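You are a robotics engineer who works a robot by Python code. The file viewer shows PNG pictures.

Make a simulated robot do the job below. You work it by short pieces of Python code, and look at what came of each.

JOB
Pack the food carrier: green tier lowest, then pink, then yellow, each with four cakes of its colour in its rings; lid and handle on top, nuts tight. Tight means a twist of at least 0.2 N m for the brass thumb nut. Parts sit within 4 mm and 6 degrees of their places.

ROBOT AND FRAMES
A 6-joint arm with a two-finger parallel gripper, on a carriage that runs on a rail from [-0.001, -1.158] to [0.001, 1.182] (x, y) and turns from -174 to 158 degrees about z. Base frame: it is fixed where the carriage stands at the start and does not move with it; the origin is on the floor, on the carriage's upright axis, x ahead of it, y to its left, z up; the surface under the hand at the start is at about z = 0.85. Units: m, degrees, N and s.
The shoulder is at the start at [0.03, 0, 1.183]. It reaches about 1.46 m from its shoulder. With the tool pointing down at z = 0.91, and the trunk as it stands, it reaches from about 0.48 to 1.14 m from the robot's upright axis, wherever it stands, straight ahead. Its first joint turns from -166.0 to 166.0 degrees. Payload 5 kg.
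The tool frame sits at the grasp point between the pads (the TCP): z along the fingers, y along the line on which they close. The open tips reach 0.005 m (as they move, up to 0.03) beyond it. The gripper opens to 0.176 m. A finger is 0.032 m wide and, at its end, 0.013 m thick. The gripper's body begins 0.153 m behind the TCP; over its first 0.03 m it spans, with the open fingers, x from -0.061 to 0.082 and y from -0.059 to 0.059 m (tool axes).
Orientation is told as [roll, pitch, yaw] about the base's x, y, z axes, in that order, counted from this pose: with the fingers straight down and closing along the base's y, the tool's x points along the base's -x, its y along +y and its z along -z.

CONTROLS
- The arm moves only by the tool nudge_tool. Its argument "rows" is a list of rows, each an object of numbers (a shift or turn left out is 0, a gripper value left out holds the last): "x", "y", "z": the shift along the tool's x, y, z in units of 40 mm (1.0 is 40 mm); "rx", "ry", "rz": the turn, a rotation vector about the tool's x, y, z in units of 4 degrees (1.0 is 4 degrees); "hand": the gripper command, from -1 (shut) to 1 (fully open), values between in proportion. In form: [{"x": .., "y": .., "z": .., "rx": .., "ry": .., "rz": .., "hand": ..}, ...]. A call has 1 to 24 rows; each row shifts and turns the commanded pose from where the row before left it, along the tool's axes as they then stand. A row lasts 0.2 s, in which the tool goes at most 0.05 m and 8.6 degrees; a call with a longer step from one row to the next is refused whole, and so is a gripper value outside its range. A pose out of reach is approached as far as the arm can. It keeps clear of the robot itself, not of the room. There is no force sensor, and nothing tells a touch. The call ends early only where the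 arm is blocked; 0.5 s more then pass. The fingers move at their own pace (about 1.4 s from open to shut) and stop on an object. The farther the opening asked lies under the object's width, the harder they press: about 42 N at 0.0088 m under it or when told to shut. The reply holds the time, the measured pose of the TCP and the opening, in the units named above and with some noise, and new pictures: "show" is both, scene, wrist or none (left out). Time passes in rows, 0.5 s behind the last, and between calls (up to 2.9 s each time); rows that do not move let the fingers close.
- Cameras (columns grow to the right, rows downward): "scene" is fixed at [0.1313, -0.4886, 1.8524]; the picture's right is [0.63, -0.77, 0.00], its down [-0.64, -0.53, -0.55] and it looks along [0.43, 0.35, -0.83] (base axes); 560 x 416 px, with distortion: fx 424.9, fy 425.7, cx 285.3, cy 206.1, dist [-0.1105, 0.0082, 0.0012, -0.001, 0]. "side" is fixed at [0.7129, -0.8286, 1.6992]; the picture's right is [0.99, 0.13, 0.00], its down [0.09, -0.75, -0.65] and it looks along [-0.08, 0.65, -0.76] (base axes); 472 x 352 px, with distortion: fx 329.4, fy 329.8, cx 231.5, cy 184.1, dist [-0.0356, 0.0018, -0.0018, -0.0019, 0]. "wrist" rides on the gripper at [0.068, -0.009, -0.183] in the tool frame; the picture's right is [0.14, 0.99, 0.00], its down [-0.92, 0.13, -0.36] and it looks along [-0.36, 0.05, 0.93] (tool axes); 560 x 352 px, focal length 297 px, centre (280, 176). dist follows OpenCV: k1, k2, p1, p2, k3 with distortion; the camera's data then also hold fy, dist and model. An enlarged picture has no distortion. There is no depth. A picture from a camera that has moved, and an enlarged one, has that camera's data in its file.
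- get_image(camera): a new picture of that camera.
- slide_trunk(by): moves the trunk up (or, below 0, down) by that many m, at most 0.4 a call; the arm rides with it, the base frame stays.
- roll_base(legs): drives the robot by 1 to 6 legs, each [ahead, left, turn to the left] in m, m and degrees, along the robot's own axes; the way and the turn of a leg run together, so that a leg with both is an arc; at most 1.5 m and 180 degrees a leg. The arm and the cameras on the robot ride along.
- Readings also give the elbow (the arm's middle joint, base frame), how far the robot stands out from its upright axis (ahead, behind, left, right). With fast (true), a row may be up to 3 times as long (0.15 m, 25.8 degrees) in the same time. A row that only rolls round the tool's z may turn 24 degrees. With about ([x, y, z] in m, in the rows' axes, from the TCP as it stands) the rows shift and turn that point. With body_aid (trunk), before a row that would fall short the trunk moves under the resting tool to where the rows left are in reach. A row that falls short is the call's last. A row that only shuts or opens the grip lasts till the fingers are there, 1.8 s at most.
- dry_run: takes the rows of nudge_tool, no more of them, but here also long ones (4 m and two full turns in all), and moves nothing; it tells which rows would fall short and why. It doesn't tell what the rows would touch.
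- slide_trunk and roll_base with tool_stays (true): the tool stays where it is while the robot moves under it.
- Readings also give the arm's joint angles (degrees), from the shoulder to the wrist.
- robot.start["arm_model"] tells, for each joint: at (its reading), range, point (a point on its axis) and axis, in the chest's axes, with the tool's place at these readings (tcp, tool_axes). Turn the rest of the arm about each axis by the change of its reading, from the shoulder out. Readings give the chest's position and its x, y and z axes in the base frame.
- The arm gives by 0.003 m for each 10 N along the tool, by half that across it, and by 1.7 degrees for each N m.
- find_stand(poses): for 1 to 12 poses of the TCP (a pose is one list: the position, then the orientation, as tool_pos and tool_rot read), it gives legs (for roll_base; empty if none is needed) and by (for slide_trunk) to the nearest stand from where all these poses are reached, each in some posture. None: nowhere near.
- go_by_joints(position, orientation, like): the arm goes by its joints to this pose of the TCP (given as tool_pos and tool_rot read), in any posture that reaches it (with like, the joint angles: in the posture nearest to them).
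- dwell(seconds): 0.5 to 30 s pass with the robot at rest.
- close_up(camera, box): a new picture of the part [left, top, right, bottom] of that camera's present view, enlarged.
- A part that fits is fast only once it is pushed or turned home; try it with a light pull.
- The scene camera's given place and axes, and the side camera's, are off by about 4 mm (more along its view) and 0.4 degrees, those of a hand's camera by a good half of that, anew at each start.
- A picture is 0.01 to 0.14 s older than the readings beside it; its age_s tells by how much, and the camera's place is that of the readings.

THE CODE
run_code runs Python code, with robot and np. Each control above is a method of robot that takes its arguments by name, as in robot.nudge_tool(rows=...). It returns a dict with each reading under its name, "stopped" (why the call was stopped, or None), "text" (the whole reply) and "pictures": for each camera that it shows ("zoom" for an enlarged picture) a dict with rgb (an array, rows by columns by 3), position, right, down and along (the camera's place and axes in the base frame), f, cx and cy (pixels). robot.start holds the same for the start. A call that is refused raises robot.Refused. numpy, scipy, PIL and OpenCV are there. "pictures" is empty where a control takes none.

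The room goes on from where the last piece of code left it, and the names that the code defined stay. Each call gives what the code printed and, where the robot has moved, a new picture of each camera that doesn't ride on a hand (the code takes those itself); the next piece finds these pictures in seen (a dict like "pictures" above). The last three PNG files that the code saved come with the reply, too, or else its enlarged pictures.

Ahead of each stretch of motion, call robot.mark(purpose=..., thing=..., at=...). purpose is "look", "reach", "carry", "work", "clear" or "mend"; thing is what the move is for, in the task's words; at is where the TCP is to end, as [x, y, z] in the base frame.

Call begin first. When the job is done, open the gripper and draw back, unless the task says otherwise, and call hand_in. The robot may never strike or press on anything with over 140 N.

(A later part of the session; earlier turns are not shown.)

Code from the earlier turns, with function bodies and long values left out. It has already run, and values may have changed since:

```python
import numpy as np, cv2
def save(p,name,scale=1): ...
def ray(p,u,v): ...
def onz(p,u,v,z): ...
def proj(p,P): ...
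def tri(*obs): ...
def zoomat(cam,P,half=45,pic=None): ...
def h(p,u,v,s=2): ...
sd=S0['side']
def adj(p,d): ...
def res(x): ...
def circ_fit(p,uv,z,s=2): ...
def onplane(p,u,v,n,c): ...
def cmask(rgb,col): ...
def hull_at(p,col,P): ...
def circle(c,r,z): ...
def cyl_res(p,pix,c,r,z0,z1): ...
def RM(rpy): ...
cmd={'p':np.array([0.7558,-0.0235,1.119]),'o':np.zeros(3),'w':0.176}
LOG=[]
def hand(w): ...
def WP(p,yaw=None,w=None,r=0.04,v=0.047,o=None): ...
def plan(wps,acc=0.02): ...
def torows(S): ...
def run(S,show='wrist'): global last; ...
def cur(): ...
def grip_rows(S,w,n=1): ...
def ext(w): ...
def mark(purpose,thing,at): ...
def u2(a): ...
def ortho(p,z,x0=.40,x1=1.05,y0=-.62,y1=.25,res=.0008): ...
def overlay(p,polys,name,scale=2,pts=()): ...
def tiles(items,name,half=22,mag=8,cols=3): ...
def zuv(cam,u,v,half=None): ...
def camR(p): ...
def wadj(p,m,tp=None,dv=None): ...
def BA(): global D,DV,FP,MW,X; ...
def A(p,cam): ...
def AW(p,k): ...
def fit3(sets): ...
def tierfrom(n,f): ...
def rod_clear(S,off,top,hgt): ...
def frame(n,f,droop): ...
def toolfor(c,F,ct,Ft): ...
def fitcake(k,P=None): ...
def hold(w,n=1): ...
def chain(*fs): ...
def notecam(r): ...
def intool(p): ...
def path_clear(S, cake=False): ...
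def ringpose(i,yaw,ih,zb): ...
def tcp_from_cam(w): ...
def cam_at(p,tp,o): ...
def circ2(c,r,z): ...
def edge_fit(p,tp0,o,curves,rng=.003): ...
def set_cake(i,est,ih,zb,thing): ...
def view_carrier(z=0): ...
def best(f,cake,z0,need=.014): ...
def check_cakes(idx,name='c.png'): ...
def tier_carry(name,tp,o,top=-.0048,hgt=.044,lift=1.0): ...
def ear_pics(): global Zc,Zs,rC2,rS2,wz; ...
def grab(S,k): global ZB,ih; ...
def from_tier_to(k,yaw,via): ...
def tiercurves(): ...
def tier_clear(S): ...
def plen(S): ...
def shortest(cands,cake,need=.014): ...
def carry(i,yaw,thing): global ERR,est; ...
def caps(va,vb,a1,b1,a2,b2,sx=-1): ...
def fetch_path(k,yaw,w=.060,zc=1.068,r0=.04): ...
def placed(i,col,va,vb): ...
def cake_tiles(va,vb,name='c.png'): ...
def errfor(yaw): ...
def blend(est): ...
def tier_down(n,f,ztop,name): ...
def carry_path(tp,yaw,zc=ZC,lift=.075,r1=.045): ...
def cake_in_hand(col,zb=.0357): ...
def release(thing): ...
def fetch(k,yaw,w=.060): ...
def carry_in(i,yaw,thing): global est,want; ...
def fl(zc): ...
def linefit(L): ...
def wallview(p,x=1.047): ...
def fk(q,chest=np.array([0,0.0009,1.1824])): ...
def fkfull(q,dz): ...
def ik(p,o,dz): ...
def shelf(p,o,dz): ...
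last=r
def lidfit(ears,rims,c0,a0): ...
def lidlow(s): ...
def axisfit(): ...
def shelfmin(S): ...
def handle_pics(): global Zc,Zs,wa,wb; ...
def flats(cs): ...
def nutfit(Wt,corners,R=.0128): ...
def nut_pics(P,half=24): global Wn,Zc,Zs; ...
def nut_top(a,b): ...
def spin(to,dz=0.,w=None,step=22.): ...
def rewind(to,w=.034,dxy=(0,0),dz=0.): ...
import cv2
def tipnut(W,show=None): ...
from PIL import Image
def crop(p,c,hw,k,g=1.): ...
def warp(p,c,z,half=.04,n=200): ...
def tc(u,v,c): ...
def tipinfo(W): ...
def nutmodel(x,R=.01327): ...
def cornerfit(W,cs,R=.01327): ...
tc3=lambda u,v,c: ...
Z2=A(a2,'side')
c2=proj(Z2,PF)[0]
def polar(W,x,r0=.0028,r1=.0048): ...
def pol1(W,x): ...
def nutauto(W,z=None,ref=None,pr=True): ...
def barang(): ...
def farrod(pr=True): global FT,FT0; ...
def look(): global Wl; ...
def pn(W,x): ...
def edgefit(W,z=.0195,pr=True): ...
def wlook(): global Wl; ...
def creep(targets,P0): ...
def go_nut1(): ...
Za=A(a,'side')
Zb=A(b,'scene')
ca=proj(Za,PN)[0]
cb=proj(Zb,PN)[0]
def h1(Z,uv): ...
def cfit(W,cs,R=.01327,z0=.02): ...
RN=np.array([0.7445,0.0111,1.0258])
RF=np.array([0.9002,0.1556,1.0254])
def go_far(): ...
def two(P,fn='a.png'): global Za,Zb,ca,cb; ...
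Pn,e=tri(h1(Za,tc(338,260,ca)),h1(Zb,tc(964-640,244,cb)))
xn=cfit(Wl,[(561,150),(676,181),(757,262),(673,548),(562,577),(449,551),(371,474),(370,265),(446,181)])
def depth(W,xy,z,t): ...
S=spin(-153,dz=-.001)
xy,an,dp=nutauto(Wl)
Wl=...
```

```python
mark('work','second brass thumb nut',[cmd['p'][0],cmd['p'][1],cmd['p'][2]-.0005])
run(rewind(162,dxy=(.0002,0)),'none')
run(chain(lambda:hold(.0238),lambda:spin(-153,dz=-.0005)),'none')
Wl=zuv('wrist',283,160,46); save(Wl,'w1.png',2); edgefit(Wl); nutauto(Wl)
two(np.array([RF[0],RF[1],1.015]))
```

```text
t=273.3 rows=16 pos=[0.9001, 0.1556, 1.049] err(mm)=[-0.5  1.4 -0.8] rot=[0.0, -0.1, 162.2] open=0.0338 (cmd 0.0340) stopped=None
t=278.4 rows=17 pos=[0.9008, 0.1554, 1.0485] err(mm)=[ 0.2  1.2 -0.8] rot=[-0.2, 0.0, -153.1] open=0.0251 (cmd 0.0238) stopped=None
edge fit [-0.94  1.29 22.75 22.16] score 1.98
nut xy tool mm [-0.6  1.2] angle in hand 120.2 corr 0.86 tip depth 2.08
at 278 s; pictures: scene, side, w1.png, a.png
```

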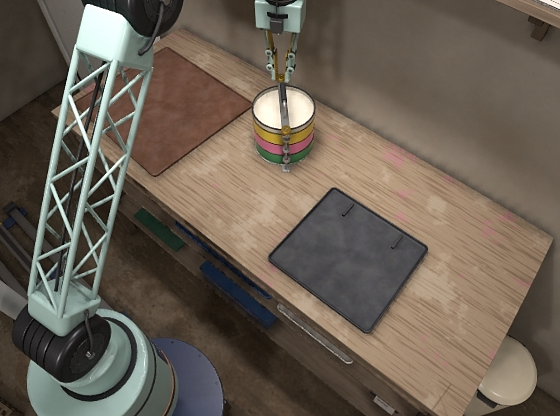

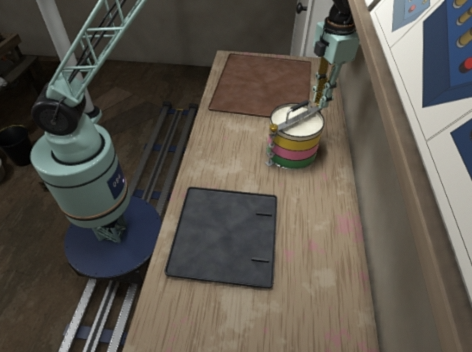

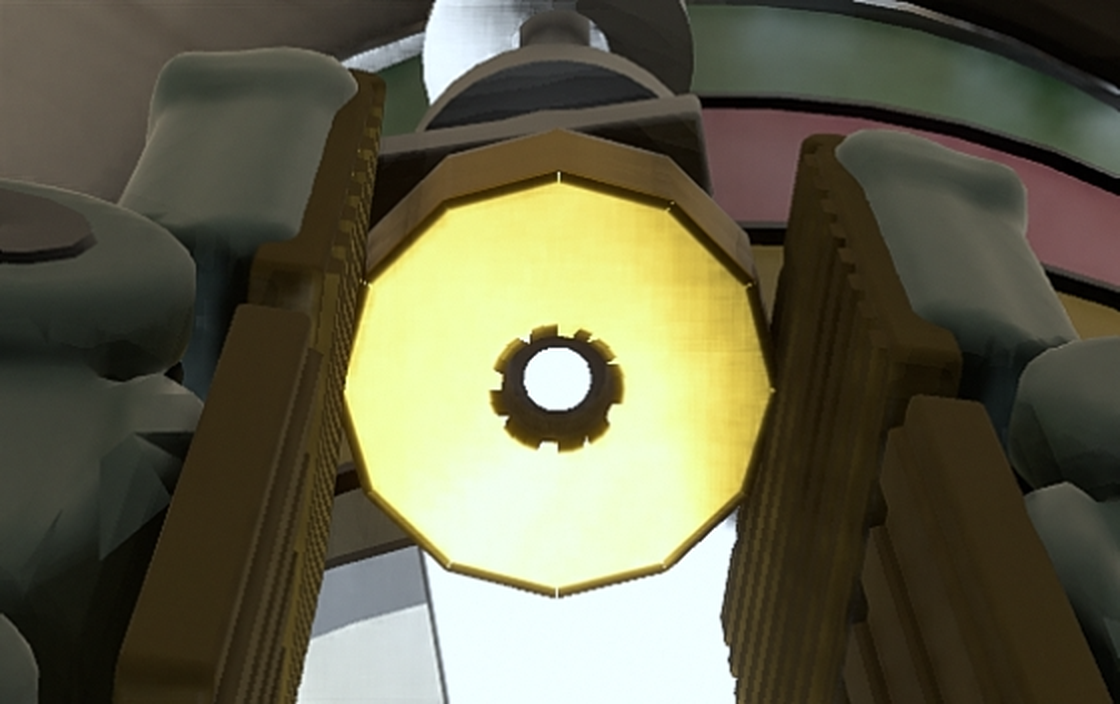

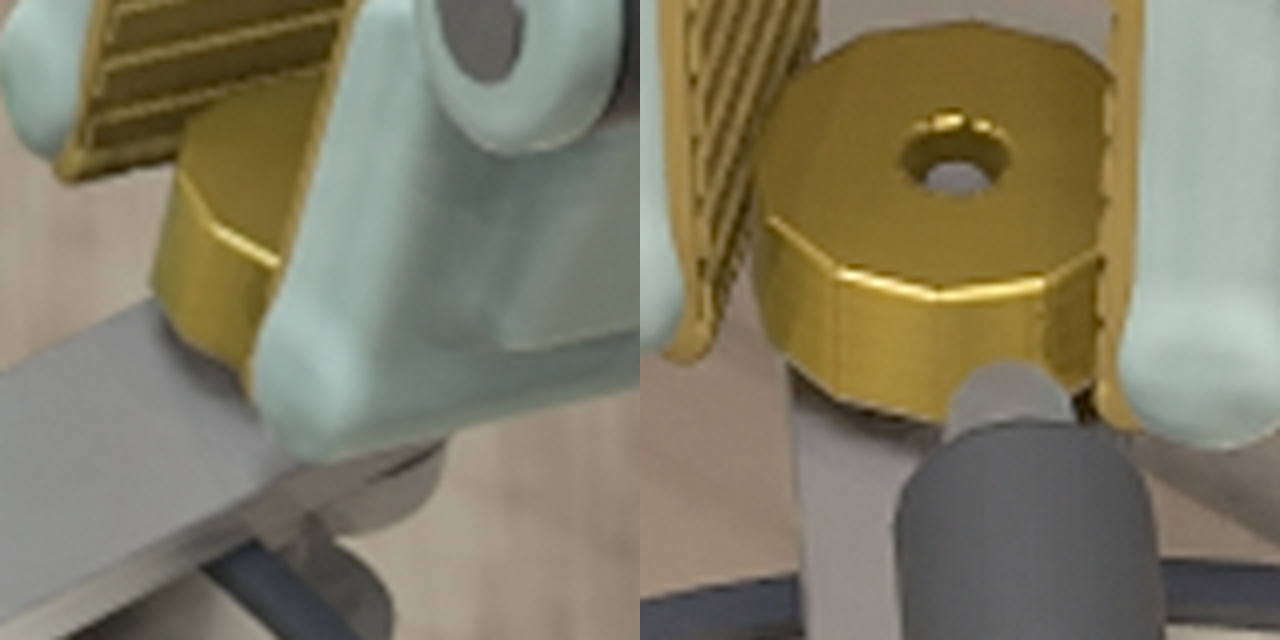

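```python
TM={}
def track(name,P,pr=True,box=(150,225,190,275)):
    a=zoomat('side',P,20,sd); Z=A(a,'side'); g=a['rgb'].astype(np.float32).mean(2)
    if name not in TM: TM[name]=(g[box[0]:box[1],box[2]:box[3]].copy(),proj(Z,P)[0],box)
    T,c0,box=TM[name]
    r=cv2.matchTemplate(g,T,cv2.TM_CCOEFF_NORMED); _,mx,_,(u,v)=cv2.minMaxLoc(r)
    su=lambda a,b,c:.5*(a-c)/(a-2*b+c)
    du=su(r[v,u-1],r[v,u],r[v,u+1]) if 0<u<r.shape[1]-1 else 0; dv=su(r[v-1,u],r[v,u],r[v+1,u]) if 0<v<r.shape[0]-1 else 0
    Q=onz(Z,c0[0]+u+du-box[2],c0[1]+v+dv-box[0],P[2]); d=(Q-P)[:2]*1000
    if pr: print(name,'moved mm',np.round(d,2),'match',round(mx,2))
    return d,mx
PFOOT=np.array([.7445,.0111,.857])
track('foot',PFOOT)
def creep(targets,name='foot',P=PFOOT,lim=2.5):
    a0=wlook()[2]; d0,_=track(name,P,False)
    for t in targets:
        run(spin(t),'none'); x=wlook(); d,mx=track(name,P); da=(x[2]-a0+15)%30-15
        if abs(da)>2.5 or last['opening']>.0258 or np.linalg.norm(d-d0)>lim or mx<.8:
            print('STOP at',t,'slip mod30',round(da,1)); return False
    return True
mark('work','second brass thumb nut',[cmd['p'][0],cmd['p'][1],cmd['p'][2]-.0005])
run(chain(lambda:rewind(162,dz=-.0005),lambda:hold(.0243)),'none')
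ok=creep([-63,-153])
save(Wl,'w1.png',2); nutauto(Wl)
two(np.array([RF[0],RF[1],1.015]))
```

```text
foot moved mm [ 0.01 -0.01] match 1.0
t=283.8 rows=17 pos=[0.9006, 0.1555, 1.0484] err(mm)=[-0.   1.3 -0.4] rot=[-0.3, -0.3, 162.4] open=0.0251 (cmd 0.0243) stopped=None
edge fit [-1.75  1.29  7.74 22.11] score 2.04
t=287.1 rows=12 pos=[0.9001, 0.1556, 1.048] err(mm)=[-0.5  1.4 -0.8] rot=[-0.3, 0.1, -62.9] open=0.0251 (cmd 0.0243) stopped=None
edge fit [-0.4   1.19  6.76 20.36] score 1.65
foot moved mm [ 0.17 -0.07] match 0.99
t=288.6 rows=6 pos=[0.8995, 0.1551, 1.0485] err(mm)=[-1.1  0.9 -0.3] rot=[-0.3, 0.2, -152.9] open=0.0251 (cmd 0.0243) stopped=None
edge fit [ 0.25  1.09  7.42 18.09] score 2.06
foot moved mm [ 0.19 -0.04] match 0.99
nut xy tool mm [-0.44  1.19] angle in hand 75.4 corr 0.87 tip depth 1.22
at 289 s; pictures: scene, side, w1.png, a.png
```

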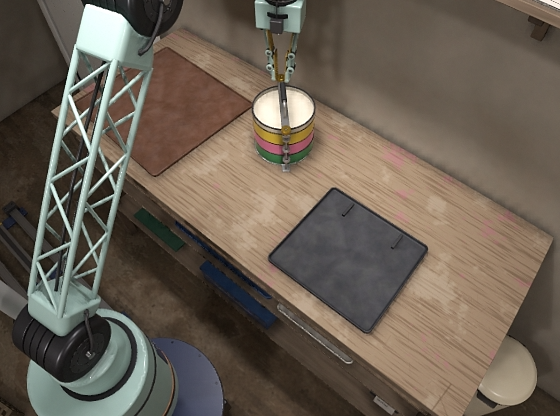

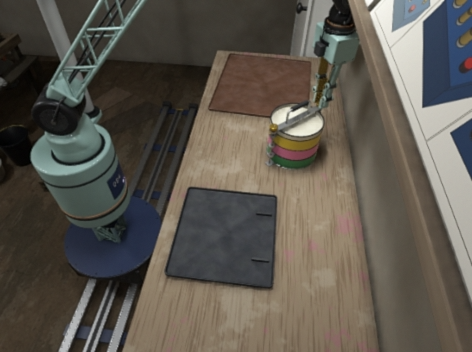

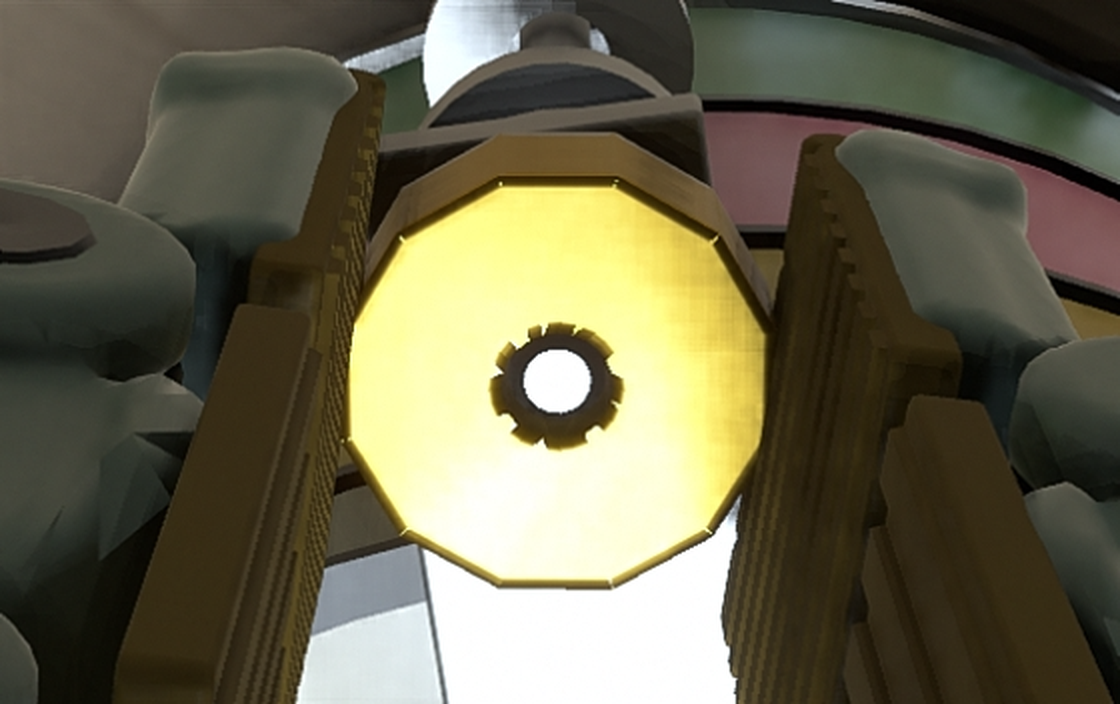

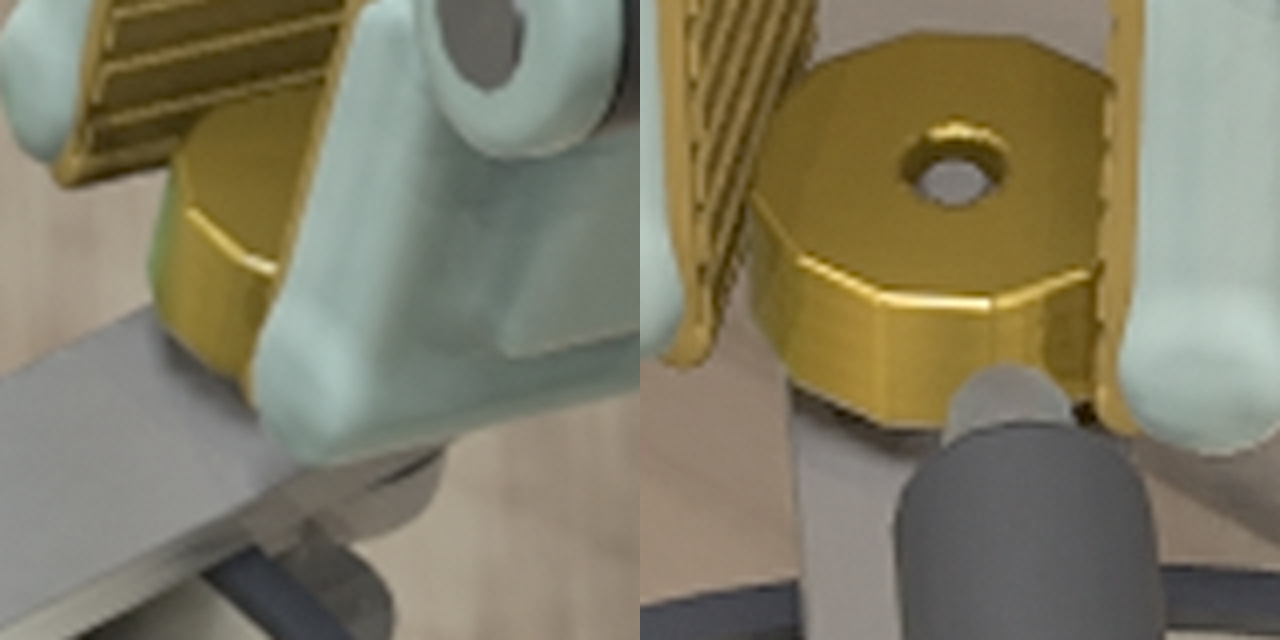

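```python
mark('work','second brass thumb nut',[cmd['p'][0],cmd['p'][1],cmd['p'][2]-.0005])
run(chain(lambda:rewind(162,dz=-.0005),lambda:hold(.0243)),'none')
ok=creep([-18,-85,-153])
save(Wl,'w1.png',2); nutauto(Wl)
two(np.array([RF[0],RF[1],1.015]))
```

```text
t=293.9 rows=17 pos=[0.9008, 0.1553, 1.0472] err(mm)=[ 0.2  1.1 -1.1] rot=[-0.1, -0.3, 162.7] open=0.0251 (cmd 0.0243) stopped=None
edge fit [-1.62  1.29 22.79 22.31] score 2.15
t=296.5 rows=10 pos=[0.9005, 0.1555, 1.0472] err(mm)=[-0.1  1.3 -1.1] rot=[0.2, -0.2, -17.7] open=0.0251 (cmd 0.0243) stopped=None
edge fit [-0.22  1.28 21.72 21.11] score 2.12
foot moved mm [0.24 0.02] match 1.0
t=297.9 rows=5 pos=[0.8998, 0.1542, 1.0461] err(mm)=[-0.8  0.  -2.2] rot=[-0.2, -0.1, -84.7] open=0.0254 (cmd 0.0243) stopped=None
edge fit [ 0.88  1.12 19.1  17.73] score 1.91
foot moved mm [0.25 0.03] match 1.0
STOP at -85 slip mod30 -3.7
Traceback (most recent call last):
  File "code139", line 4, in <module>
    save(Wl,'w1.png',2); nutauto(Wl)
                         ~~~~~~~^^^^
  File "code116", line 8, in nutauto
    P=onz(Wt,t[0],t[1],z+.0015); FR=np.conj(np.fft.rfft(ref,axis=1))
             ~^^^
TypeError: 'NoneType' object is not subscriptable
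at 298 s; pictures: scene, side, w1.png
```

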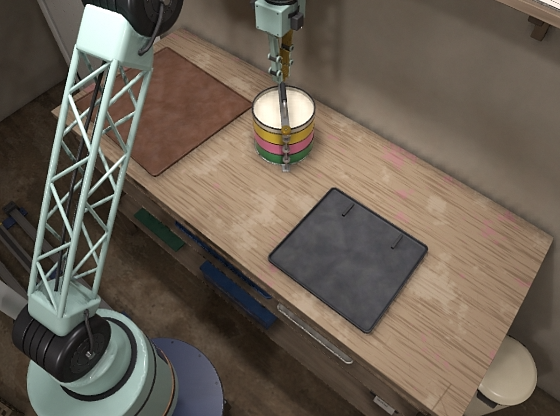

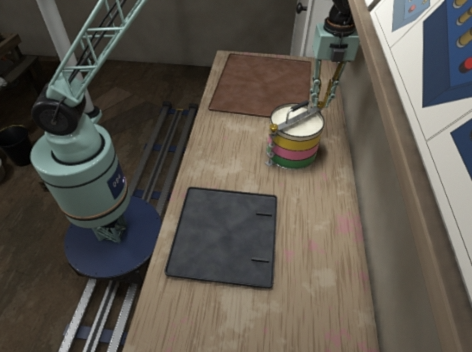

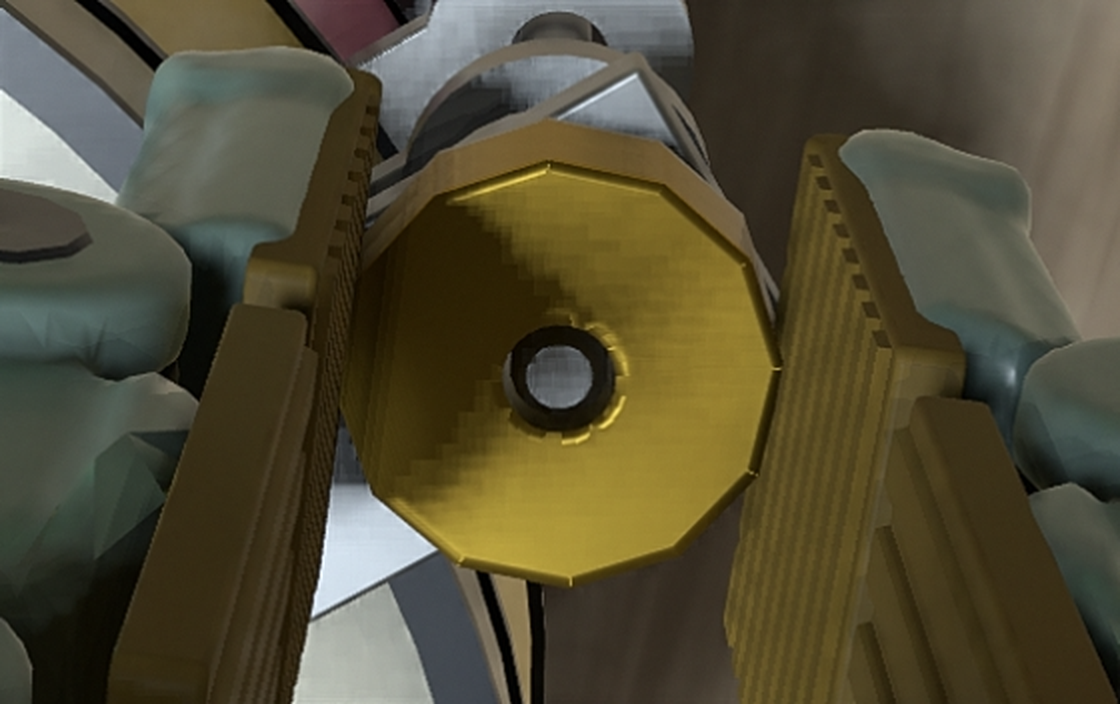

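```python
a=zoomat('side',[.8995,.1555,1.018],20,sd)
Image.fromarray(np.hstack([crop(Z2,c2,150,2,.8),crop(a,c2,150,2,.8)])).save('a.png')
def snug(to,w=None,name='foot',P=PFOOT):
    fs=([lambda:hold(w)] if w is not None else [])+[lambda:plan([WP(cmd['p'],to,v=.03)])]
    run(chain(*fs),'none'); x=wlook(); d,mx=track(name,P); print('yaw lag',round(last['tool_rot'][2]-cmd['o'][2],2),'j7',last['text'].split('joint angles:')[1].split('\n')[0]); return x,d
snug(-100,w=.020); save(Wl,'w1.png',2)
```

```text
t=299.4 rows=5 pos=[0.8997, 0.1546, 1.046] err(mm)=[-0.9  0.4 -2.3] rot=[0.0, 0.3, -99.3] open=0.0253 (cmd 0.0200) stopped=None
edge fit [-0.01  1.2  20.95 19.59] score 1.72
foot moved mm [0.25 0.04] match 1.0
yaw lag 0.7 j7  [-10.0, 37.7, 0.0, 75.4, 0.3, 66.9, 109.2]
at 299 s; pictures: scene, side, a.png, w1.png
```

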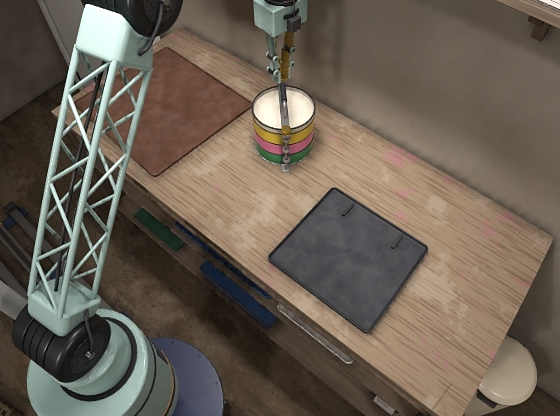

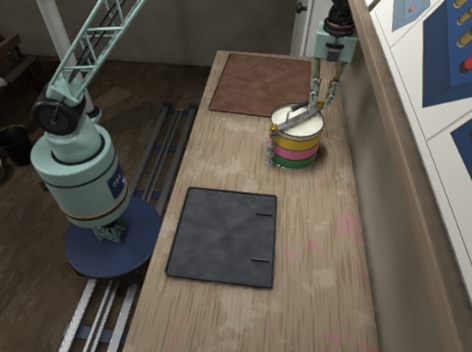

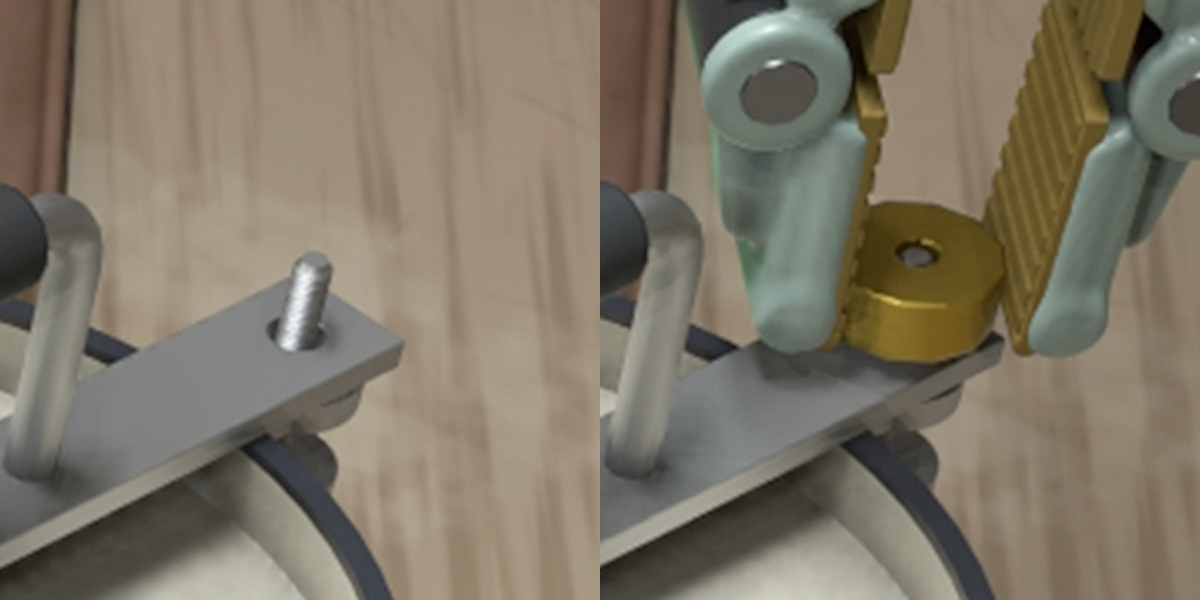

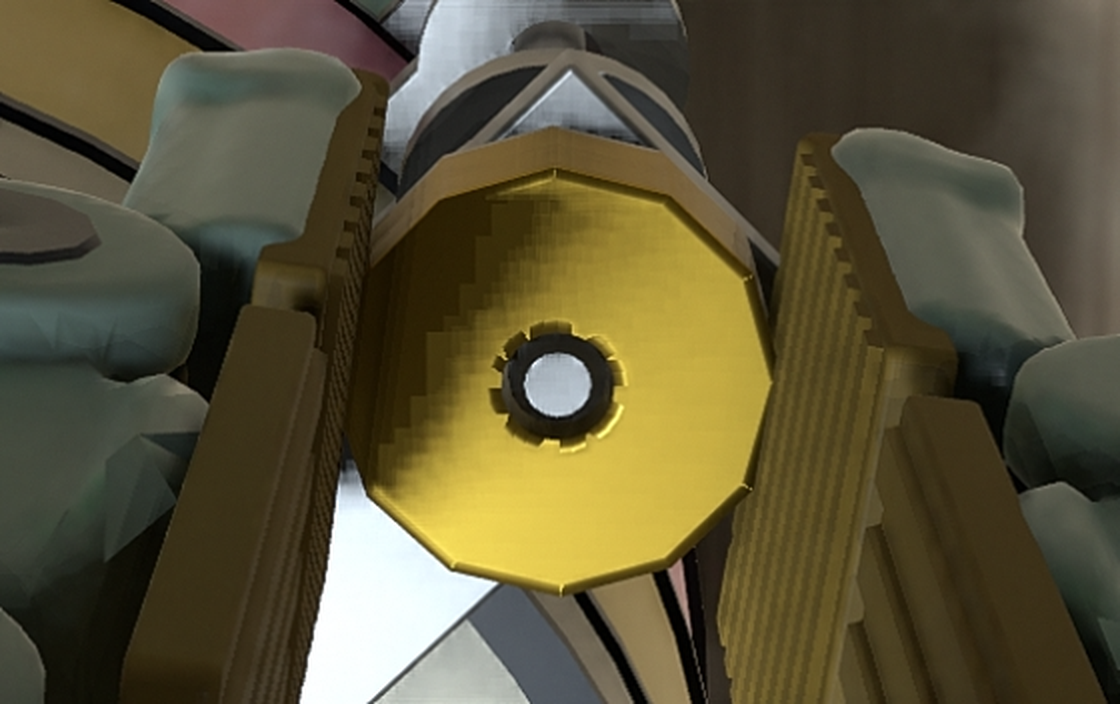

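```python
snug(-115); save(Wl,'w1.png',2)
```

```text
t=300.4 rows=4 pos=[0.9, 0.1545, 1.0459] err(mm)=[-0.6  0.3 -2.4] rot=[-0.1, 0.1, -114.4] open=0.0253 (cmd 0.0200) stopped=None
edge fit [-1.34  1.36 21.1  21.85] score 2.06
foot moved mm [0.3  0.17] match 0.99
yaw lag 0.6 j7  [-10.0, 37.8, 0.0, 75.2, 0.2, 67.1, 124.4]
at 300 s; pictures: scene, side, w1.png
```

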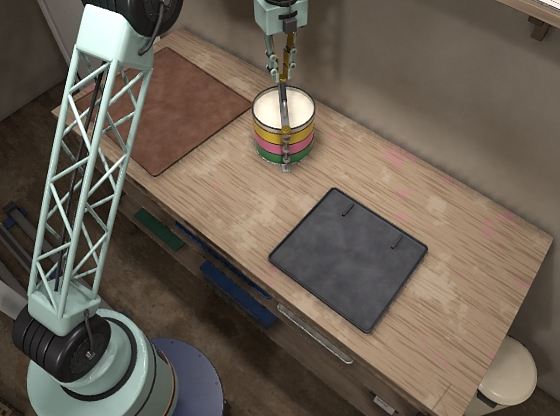

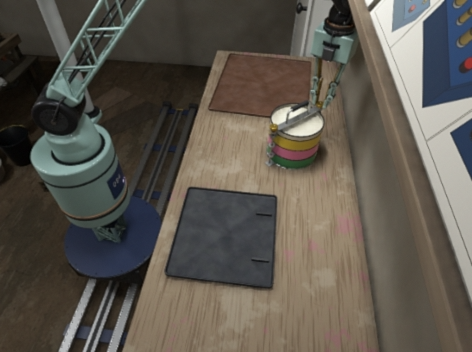

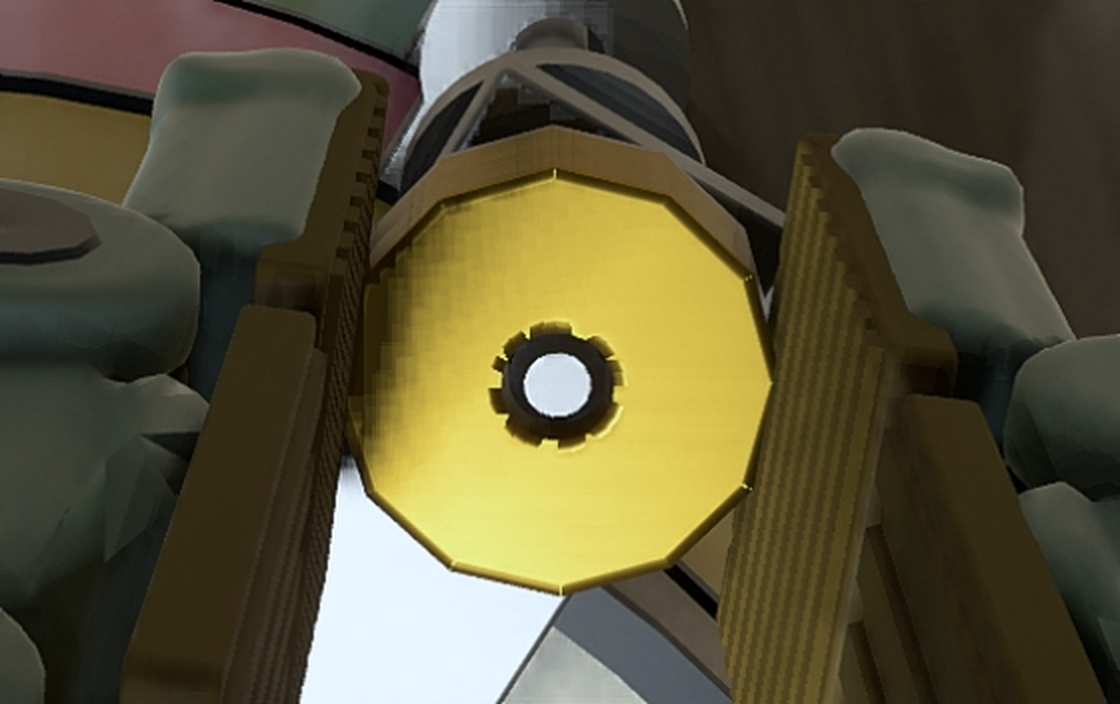

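```python
for t in (-134,-153):
    x,d=snug(t)
    if abs(x[2]-21)>2.5 or np.linalg.norm(d)>2: break
save(Wl,'w1.png',2); nutauto(Wl)
print([(round(float(l[1][2])),round(float(l[3][2]-l[1][2]),1)) for l in LOG[-40:]])
```

```text
t=301.6 rows=5 pos=[0.9002, 0.1545, 1.0459] err(mm)=[-0.4  0.3 -2.4] rot=[-0.2, 0.0, -133.1] open=0.0253 (cmd 0.0200) stopped=None
edge fit [-1.55  1.35 21.45 22.42] score 2.3
foot moved mm [0.2  0.25] match 0.99
yaw lag 0.9 j7  [-10.0, 37.8, 0.0, 75.1, 0.2, 67.3, 143.2]
t=302.8 rows=5 pos=[0.9003, 0.1544, 1.0459] err(mm)=[-0.3  0.2 -2.4] rot=[-0.3, -0.2, -152.2] open=0.0253 (cmd 0.0200) stopped=None
edge fit [ 0.29  1.08 21.28 17.88] score 2.13
foot moved mm [0.2  0.27] match 0.99
yaw lag 0.8 j7  [-10.0, 37.9, 0.0, 74.9, 0.2, 67.4, 162.2]
nut xy tool mm [-0.45  1.25] angle in hand 28.9 corr 0.87 tip depth 0.34
[(63, 0.1), (63, 0.1), (-117, 0.2), (164, 0.3), (-163, -0.1), (164, 0.3), (-163, -0.4), (164, 0.3), (-163, -0.3), (164, 0.2), (0, -0.6), (-163, -0.5), (152, 0.1), (107, -0.3), (62, -0.1), (17, 0.0), (-28, 0.0), (-73, 0.0), (-73, 0.0), (20, 0.1), (36, 0.3), (36, 0.3), (60, -0.2), (60, -0.2), (60, -0.2), (-153, 0.2), (162, 0.3), (-153, 0.2), (162, 0.2), (-153, -0.1), (162, 0.4), (-63, 0.1), (-153, 0.1), (162, 0.7), (-18, 0.3), (-85, 0.3), (-100, 0.7), (-115, 0.6), (-134, 0.9), (-153, 0.8)]
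at 303 s; pictures: scene, side, w1.png
```

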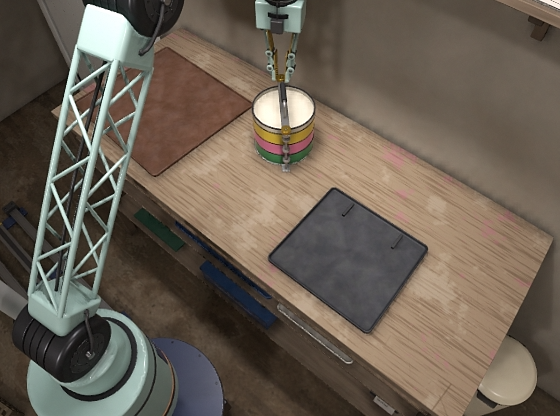

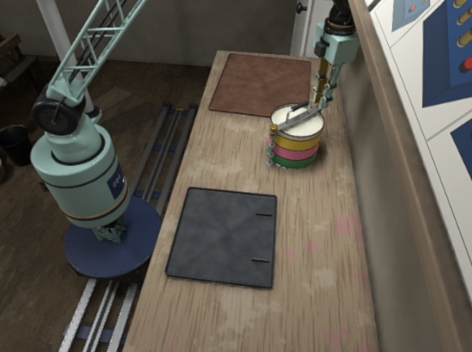

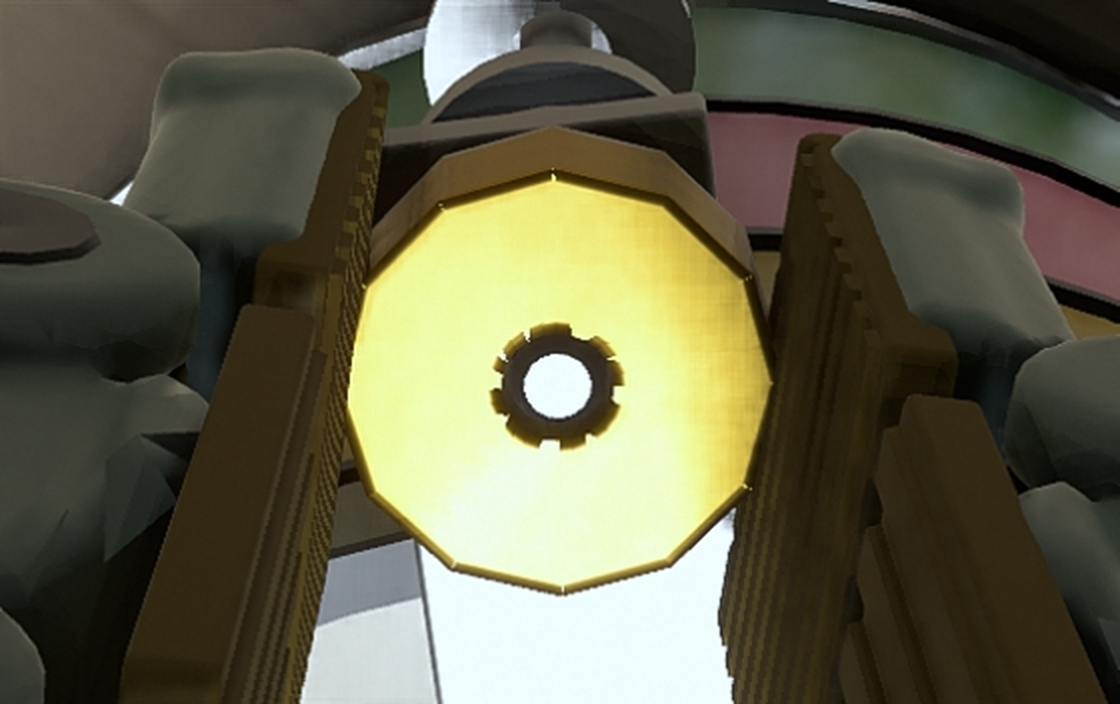

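```python
mark('work','second brass thumb nut',cmd['p'])
run(chain(lambda:rewind(-62.5),lambda:hold(.020)),'none'); x0_=wlook(); print('lag',last['tool_rot'][2]-cmd['o'][2])
for t in (-90,-112,-133,-153):
    x,d=snug(t); lag=last['tool_rot'][2]-cmd['o'][2]
    if abs(x[2]-21)>2.5 or np.linalg.norm(d)>2 or lag>1.25: break
save(Wl,'w1.png',2)
a=zoomat('side',[.8995,.1555,1.018],20,sd)
Image.fromarray(np.hstack([crop(Z2,c2,150,2,.8),crop(a,c2,150,2,.8)])).save('a.png')
```

```text
t=305.6 rows=8 pos=[0.9009, 0.1551, 1.048] err(mm)=[ 0.3  0.9 -0.3] rot=[-0.1, 0.2, -61.8] open=0.0253 (cmd 0.0200) stopped=None
edge fit [ 0.62  1.07 20.81 18.48] score 1.75
lag 0.7000000000000028
t=307.2 rows=7 pos=[0.901, 0.1552, 1.048] err(mm)=[ 0.4  1.  -0.3] rot=[-0.1, 0.0, -89.1] open=0.0265 (cmd 0.0200) stopped=None
edge fit [ 0.43  1.08 10.96 18.65] score 1.96
foot moved mm [0.2  0.29] match 0.99
yaw lag 0.9 j7  [-10.0, 37.8, 0.0, 75.0, 0.2, 67.4, 99.1]
at 307 s; pictures: scene, side, w1.png, a.png
```

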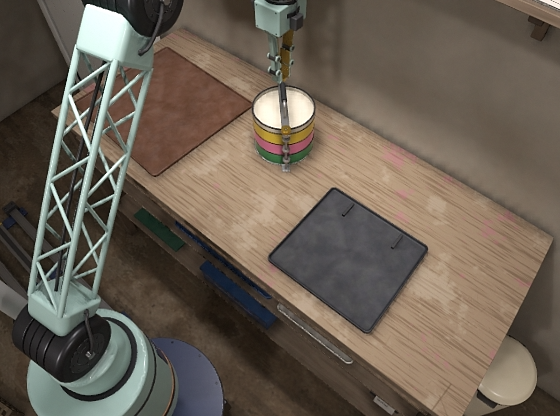

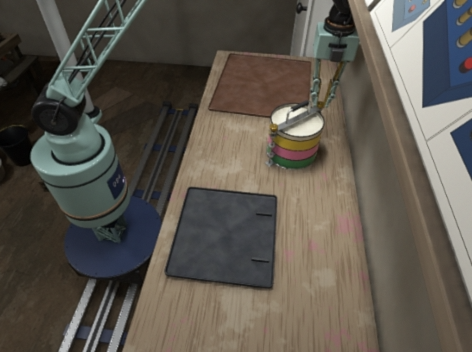

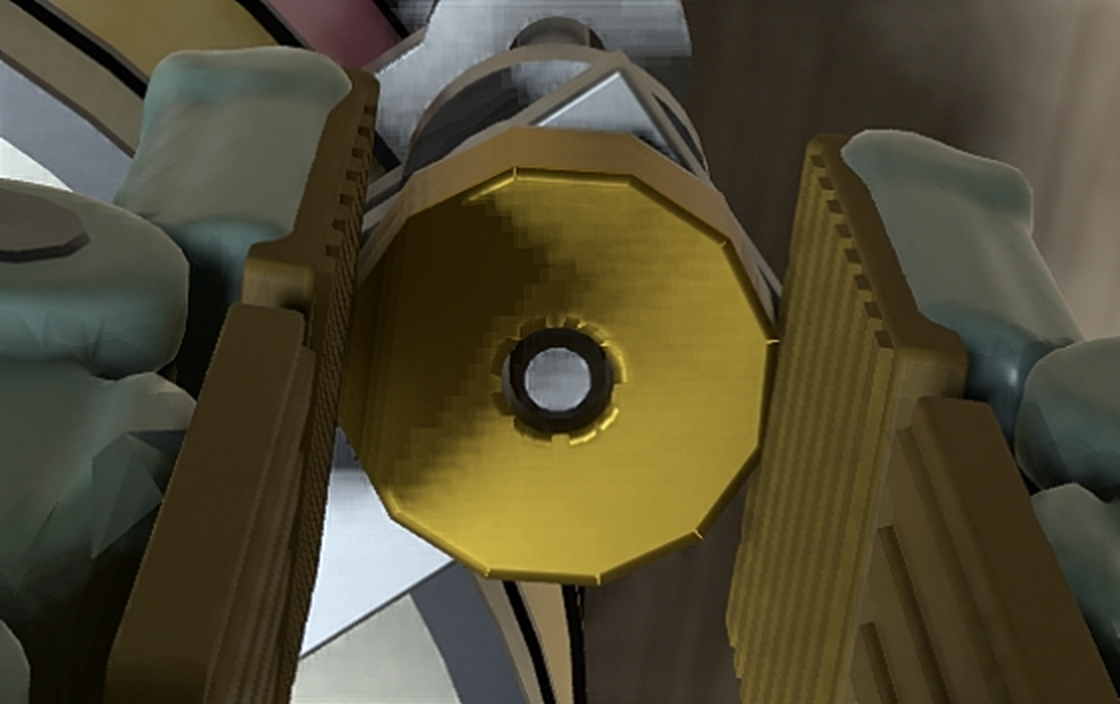

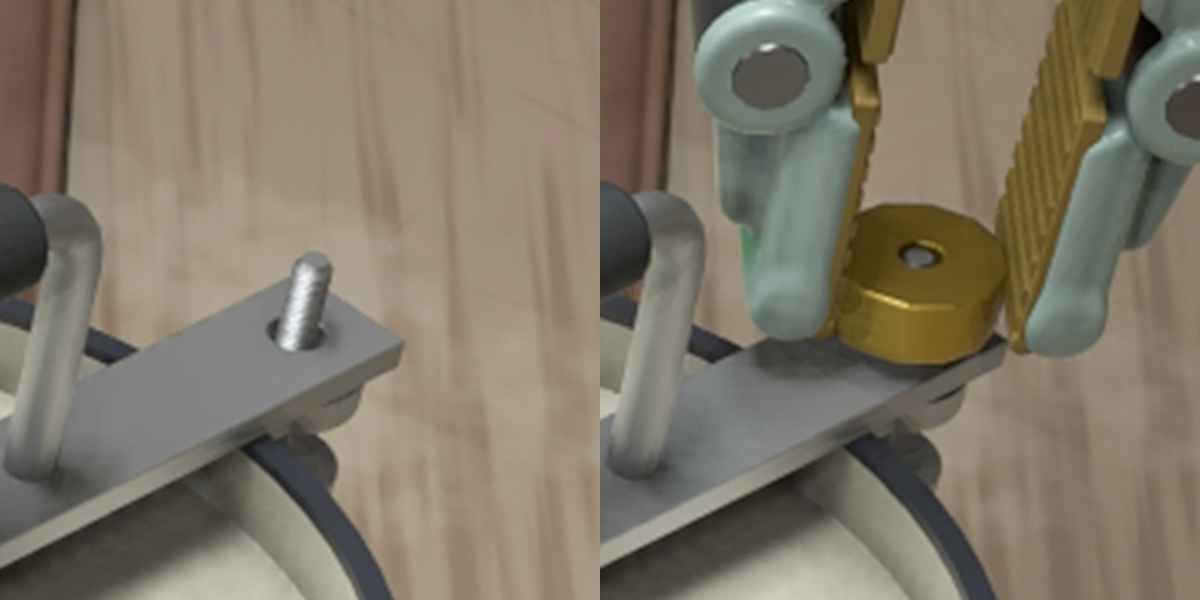

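```python
x,d=snug(-96,w=0.); save(Wl,'w1.png',2)
```

```text
t=308.3 rows=4 pos=[0.901, 0.1552, 1.048] err(mm)=[ 0.4  1.  -0.3] rot=[-0.2, 0.1, -94.8] open=0.0265 (cmd 0.0000) stopped=None
edge fit [ 0.41  1.09 10.99 18.68] score 2.03
foot moved mm [0.19 0.31] match 0.99
yaw lag 1.2 j7  [-10.0, 37.8, 0.0, 75.0, 0.2, 67.4, 104.8]
at 308 s; pictures: scene, side, w1.png
```

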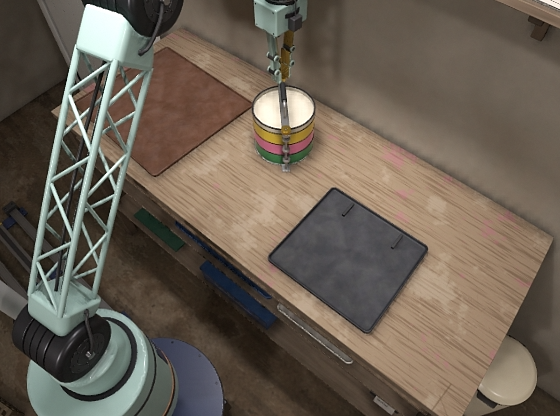

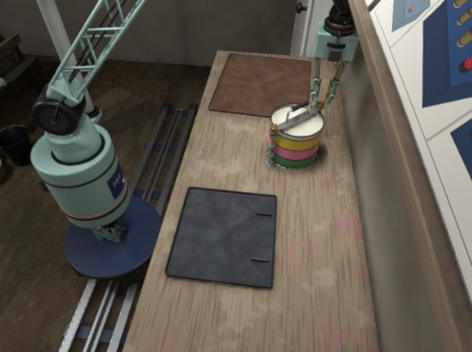

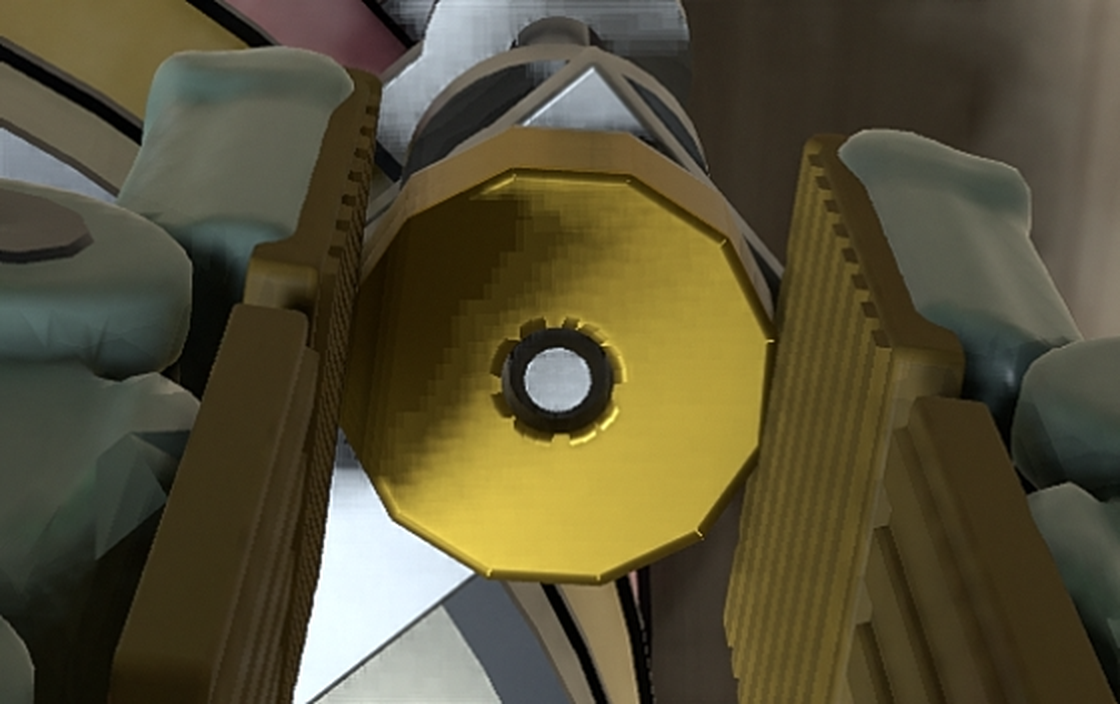

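```python
CCn=(RN[:2]+RF[:2])/2; ax=(RF[:2]-RN[:2])/np.linalg.norm(RF[:2]-RN[:2]); no=np.array([ax[1],-ax[0]])
def bailclear(S):
    B=CCn+np.linspace(-.0545,.0545,30)[:,None]*ax; rad=np.where(np.abs(np.linspace(-.0545,.0545,30))<.046,.009,.004); out=[]
    for a,b in zip(S[:-1],S[1:]):
        m=1
        for t in np.linspace(0,1,5):
            s=a+(b-a)*t; y=np.radians(s[5]); q=(B-s[:2])@np.array([[np.cos(y),-np.sin(y)],[np.sin(y),np.cos(y)]])
            m=min(m,(np.hypot(np.maximum(abs(q[:,0])-.018,0),np.maximum(abs(q[:,1])-(max(s[6],.025)/2+.029),0))-rad).min())
        out.append(round(m*1000))
    return out
TN=np.array([0.7449,0.0100])
def go_near():
    B=RF[:2]+.080*no-.025*ax; C=RN[:2]+.080*no+.020*ax
    return plan([WP([*(cmd['p'][:2]+.003*no),1.068],-96,.034,r=.012,v=.02),WP([*B,1.064],-92,r=.04,v=.04),WP([*C,1.07],-80,r=.045,v=.045),WP([*TN,1.074],-73,r=.015,v=.03),WP([*TN,1.0497],-73,v=.008)])
S=chain(lambda:hold(.034),go_near); print(np.round(S,4)); print(bailclear(S),shelfmin(S)); print(robot.dry_run(rows=torows(S)[:24])['text'])
```

```text
[[  0.9006   0.1542   1.0483   0.       0.     -96.       0.    ]
 [  0.9006   0.1542   1.0483   0.       0.     -96.       0.034 ]
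 [  0.9021   0.1524   1.0605   0.       0.     -95.9738   0.034 ]
 [  0.9139   0.128    1.0667   0.       0.     -94.6658   0.034 ]
 [  0.9256   0.0923   1.065    0.       0.     -92.5238   0.034 ]
 [  0.9103   0.056    1.0653   0.       0.     -89.4735   0.034 ]
 [  0.8796   0.0273   1.0668   0.       0.     -86.4555   0.034 ]
 [  0.8488  -0.0013   1.0683   0.       0.     -83.4403   0.034 ]
 [  0.8154  -0.0205   1.07     0.       0.     -80.1457   0.034 ]
 [  0.7844  -0.015    1.0717   0.       0.     -77.0231   0.034 ]
 [  0.7605  -0.       1.0731   0.       0.     -74.595    0.034 ]
 [  0.7458   0.0094   1.0658   0.       0.     -73.0894   0.034 ]
 [  0.7449   0.01     1.0568   0.       0.     -73.       0.034 ]
 [  0.7449   0.01     1.0497   0.       0.     -73.       0.034 ]]
[16, 14, -3, 1, 16, 27, 28, 35, 38, 17, 3, 2, 2] [0.064 0.099]
every row is in reach
at 308 s; pictures: scene, side
```

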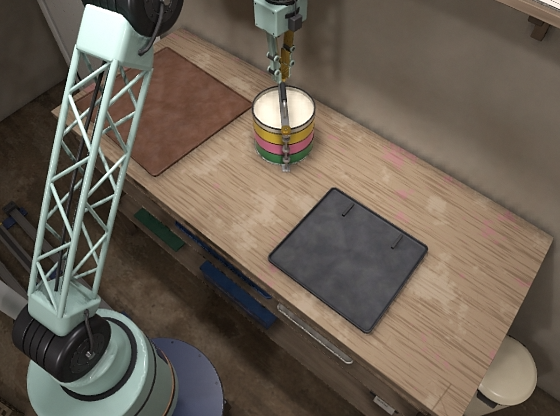

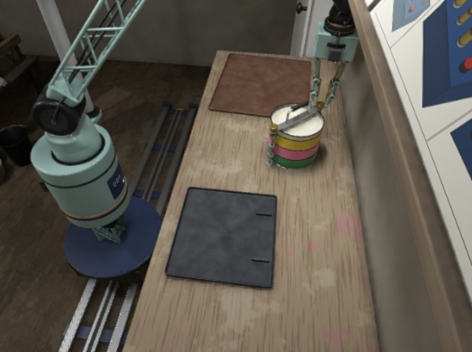

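```python
def go_near():
    B=RF[:2]+.062*no+.012*ax; B2=CCn+.075*no+.035*ax; C=RN[:2]+.072*no+.005*ax
    return plan([WP([*(cmd['p'][:2]+.003*no+.001*ax),1.067],-96,.034,r=.012,v=.02),WP([*B,1.060],-80,r=.03,v=.04),WP([*B2,1.062],-45,r=.04,v=.045),WP([*C,1.07],2,r=.04,v=.045),WP([*TN,1.073],17,r=.015,v=.03),WP([*TN,1.0497],17,v=.008)])
S=chain(lambda:hold(.034),go_near); print(np.round(S,4)); print(bailclear(S),shelfmin(S)); print(robot.dry_run(rows=torows(S)[:24])['text'])
```

```text
[[  0.9006   0.1542   1.0483   0.       0.     -96.       0.    ]
 [  0.9006   0.1542   1.0483   0.       0.     -96.       0.034 ]
 [  0.9033   0.1526   1.0615   0.       0.     -95.7758   0.034 ]
 [  0.9206   0.1403   1.0645   0.       0.     -90.2533   0.034 ]
 [  0.9404   0.1256   1.0616   0.       0.     -83.3576   0.034 ]
 [  0.9449   0.1108   1.0603   0.       0.     -76.0318   0.034 ]
 [  0.9337   0.0962   1.0607   0.       0.     -68.3061   0.034 ]
 [  0.9222   0.0816   1.0611   0.       0.     -60.5717   0.034 ]
 [  0.9107   0.067    1.0616   0.       0.     -52.8373   0.034 ]
 [  0.898    0.0523   1.0622   0.       0.     -45.1029   0.034 ]
 [  0.8825   0.0375   1.0633   0.       0.     -37.3685   0.034 ]
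 [  0.8657   0.0226   1.0646   0.       0.     -29.6342   0.034 ]
 [  0.8489   0.0077   1.0659   0.       0.     -21.8998   0.034 ]
 [  0.8322  -0.0072   1.0672   0.       0.     -14.1654   0.034 ]
 [  0.8154  -0.022    1.0686   0.       0.      -6.431    0.034 ]
 [  0.798   -0.0298   1.0698   0.       0.       0.8545   0.034 ]
 [  0.7798  -0.0216   1.071    0.       0.       6.9327   0.034 ]
 [  0.7618  -0.0056   1.072    0.       0.      12.1609   0.034 ]
 [  0.7466   0.0084   1.068    0.       0.      16.5179   0.034 ]
 [  0.7449   0.01     1.0572   0.       0.      17.       0.034 ]
 [  0.7449   0.01     1.0497   0.       0.      17.       0.034 ]]
[16, 14, 6, 8, 28, 26, 26, 32, 41, 41, 34, 29, 24, 21, 22, 17, 6, 9, 23, 24] [0.065 0.1  ]
every row is in reach
at 308 s; pictures: scene, side
```

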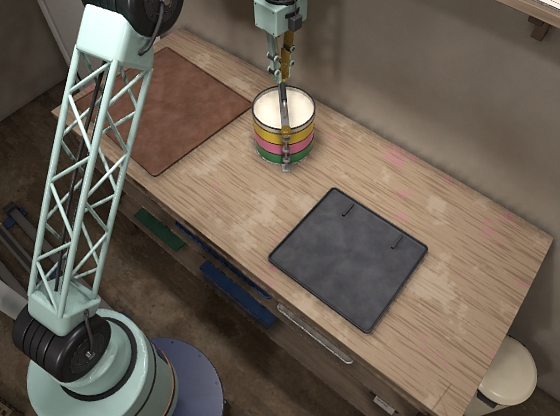

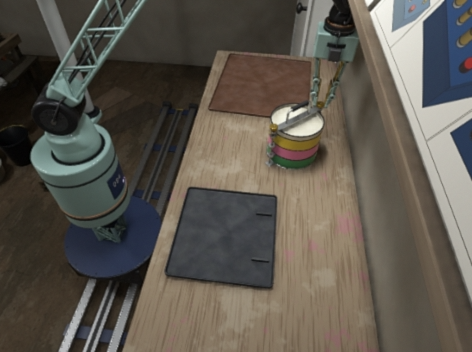

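```python
def go_near():
    B=RF[:2]+.058*no+.024*ax; B2=CCn+.075*no+.045*ax; C=RN[:2]+.070*no-.012*ax
    return plan([WP([*(cmd['p'][:2]+.002*no+.001*ax),1.068],-96,.034,r=.012,v=.02),WP([*B,1.060],-82,r=.03,v=.04),WP([*B2,1.062],-48,r=.04,v=.045),WP([*C,1.07],4,r=.04,v=.045),WP([*TN,1.073],17,r=.015,v=.03),WP([*TN,1.0497],17,v=.008)])
S=chain(lambda:hold(.034),go_near); bc=bailclear(S); sm=shelfmin(S); print(bc,sm,len(S))
assert min(bc)>=10 and sm[0]>=.062
mark('clear','second brass thumb nut',cmd['p']); run(hold(.034),'none')
mark('reach','brass thumb nut',[*TN,1.0497]); run(go_near(),'none')
wlook(); save(Wl,'w1.png',2)
two(np.array([RF[0],RF[1],1.02]))
```

```text
[16, 15, 10, 13, 33, 26, 26, 31, 41, 41, 34, 28, 23, 21, 24, 26, 14, 14, 24, 24] [0.065 0.101] 21
t=308.8 rows=1 pos=[0.9009, 0.1552, 1.048] err(mm)=[ 0.3  1.  -0.3] rot=[-0.2, 0.1, -95.2] open=0.0338 (cmd 0.0340) stopped=None
t=313.0 rows=19 pos=[0.7463, 0.01, 1.0496] err(mm)=[ 1.4  0.  -0.1] rot=[0.2, 0.0, 17.4] open=0.0345 (cmd 0.0340) stopped=None
edge fit [ 0.89  1.34 21.77 21.02] score 1.26
at 313 s; pictures: scene, side, w1.png, a.png
```

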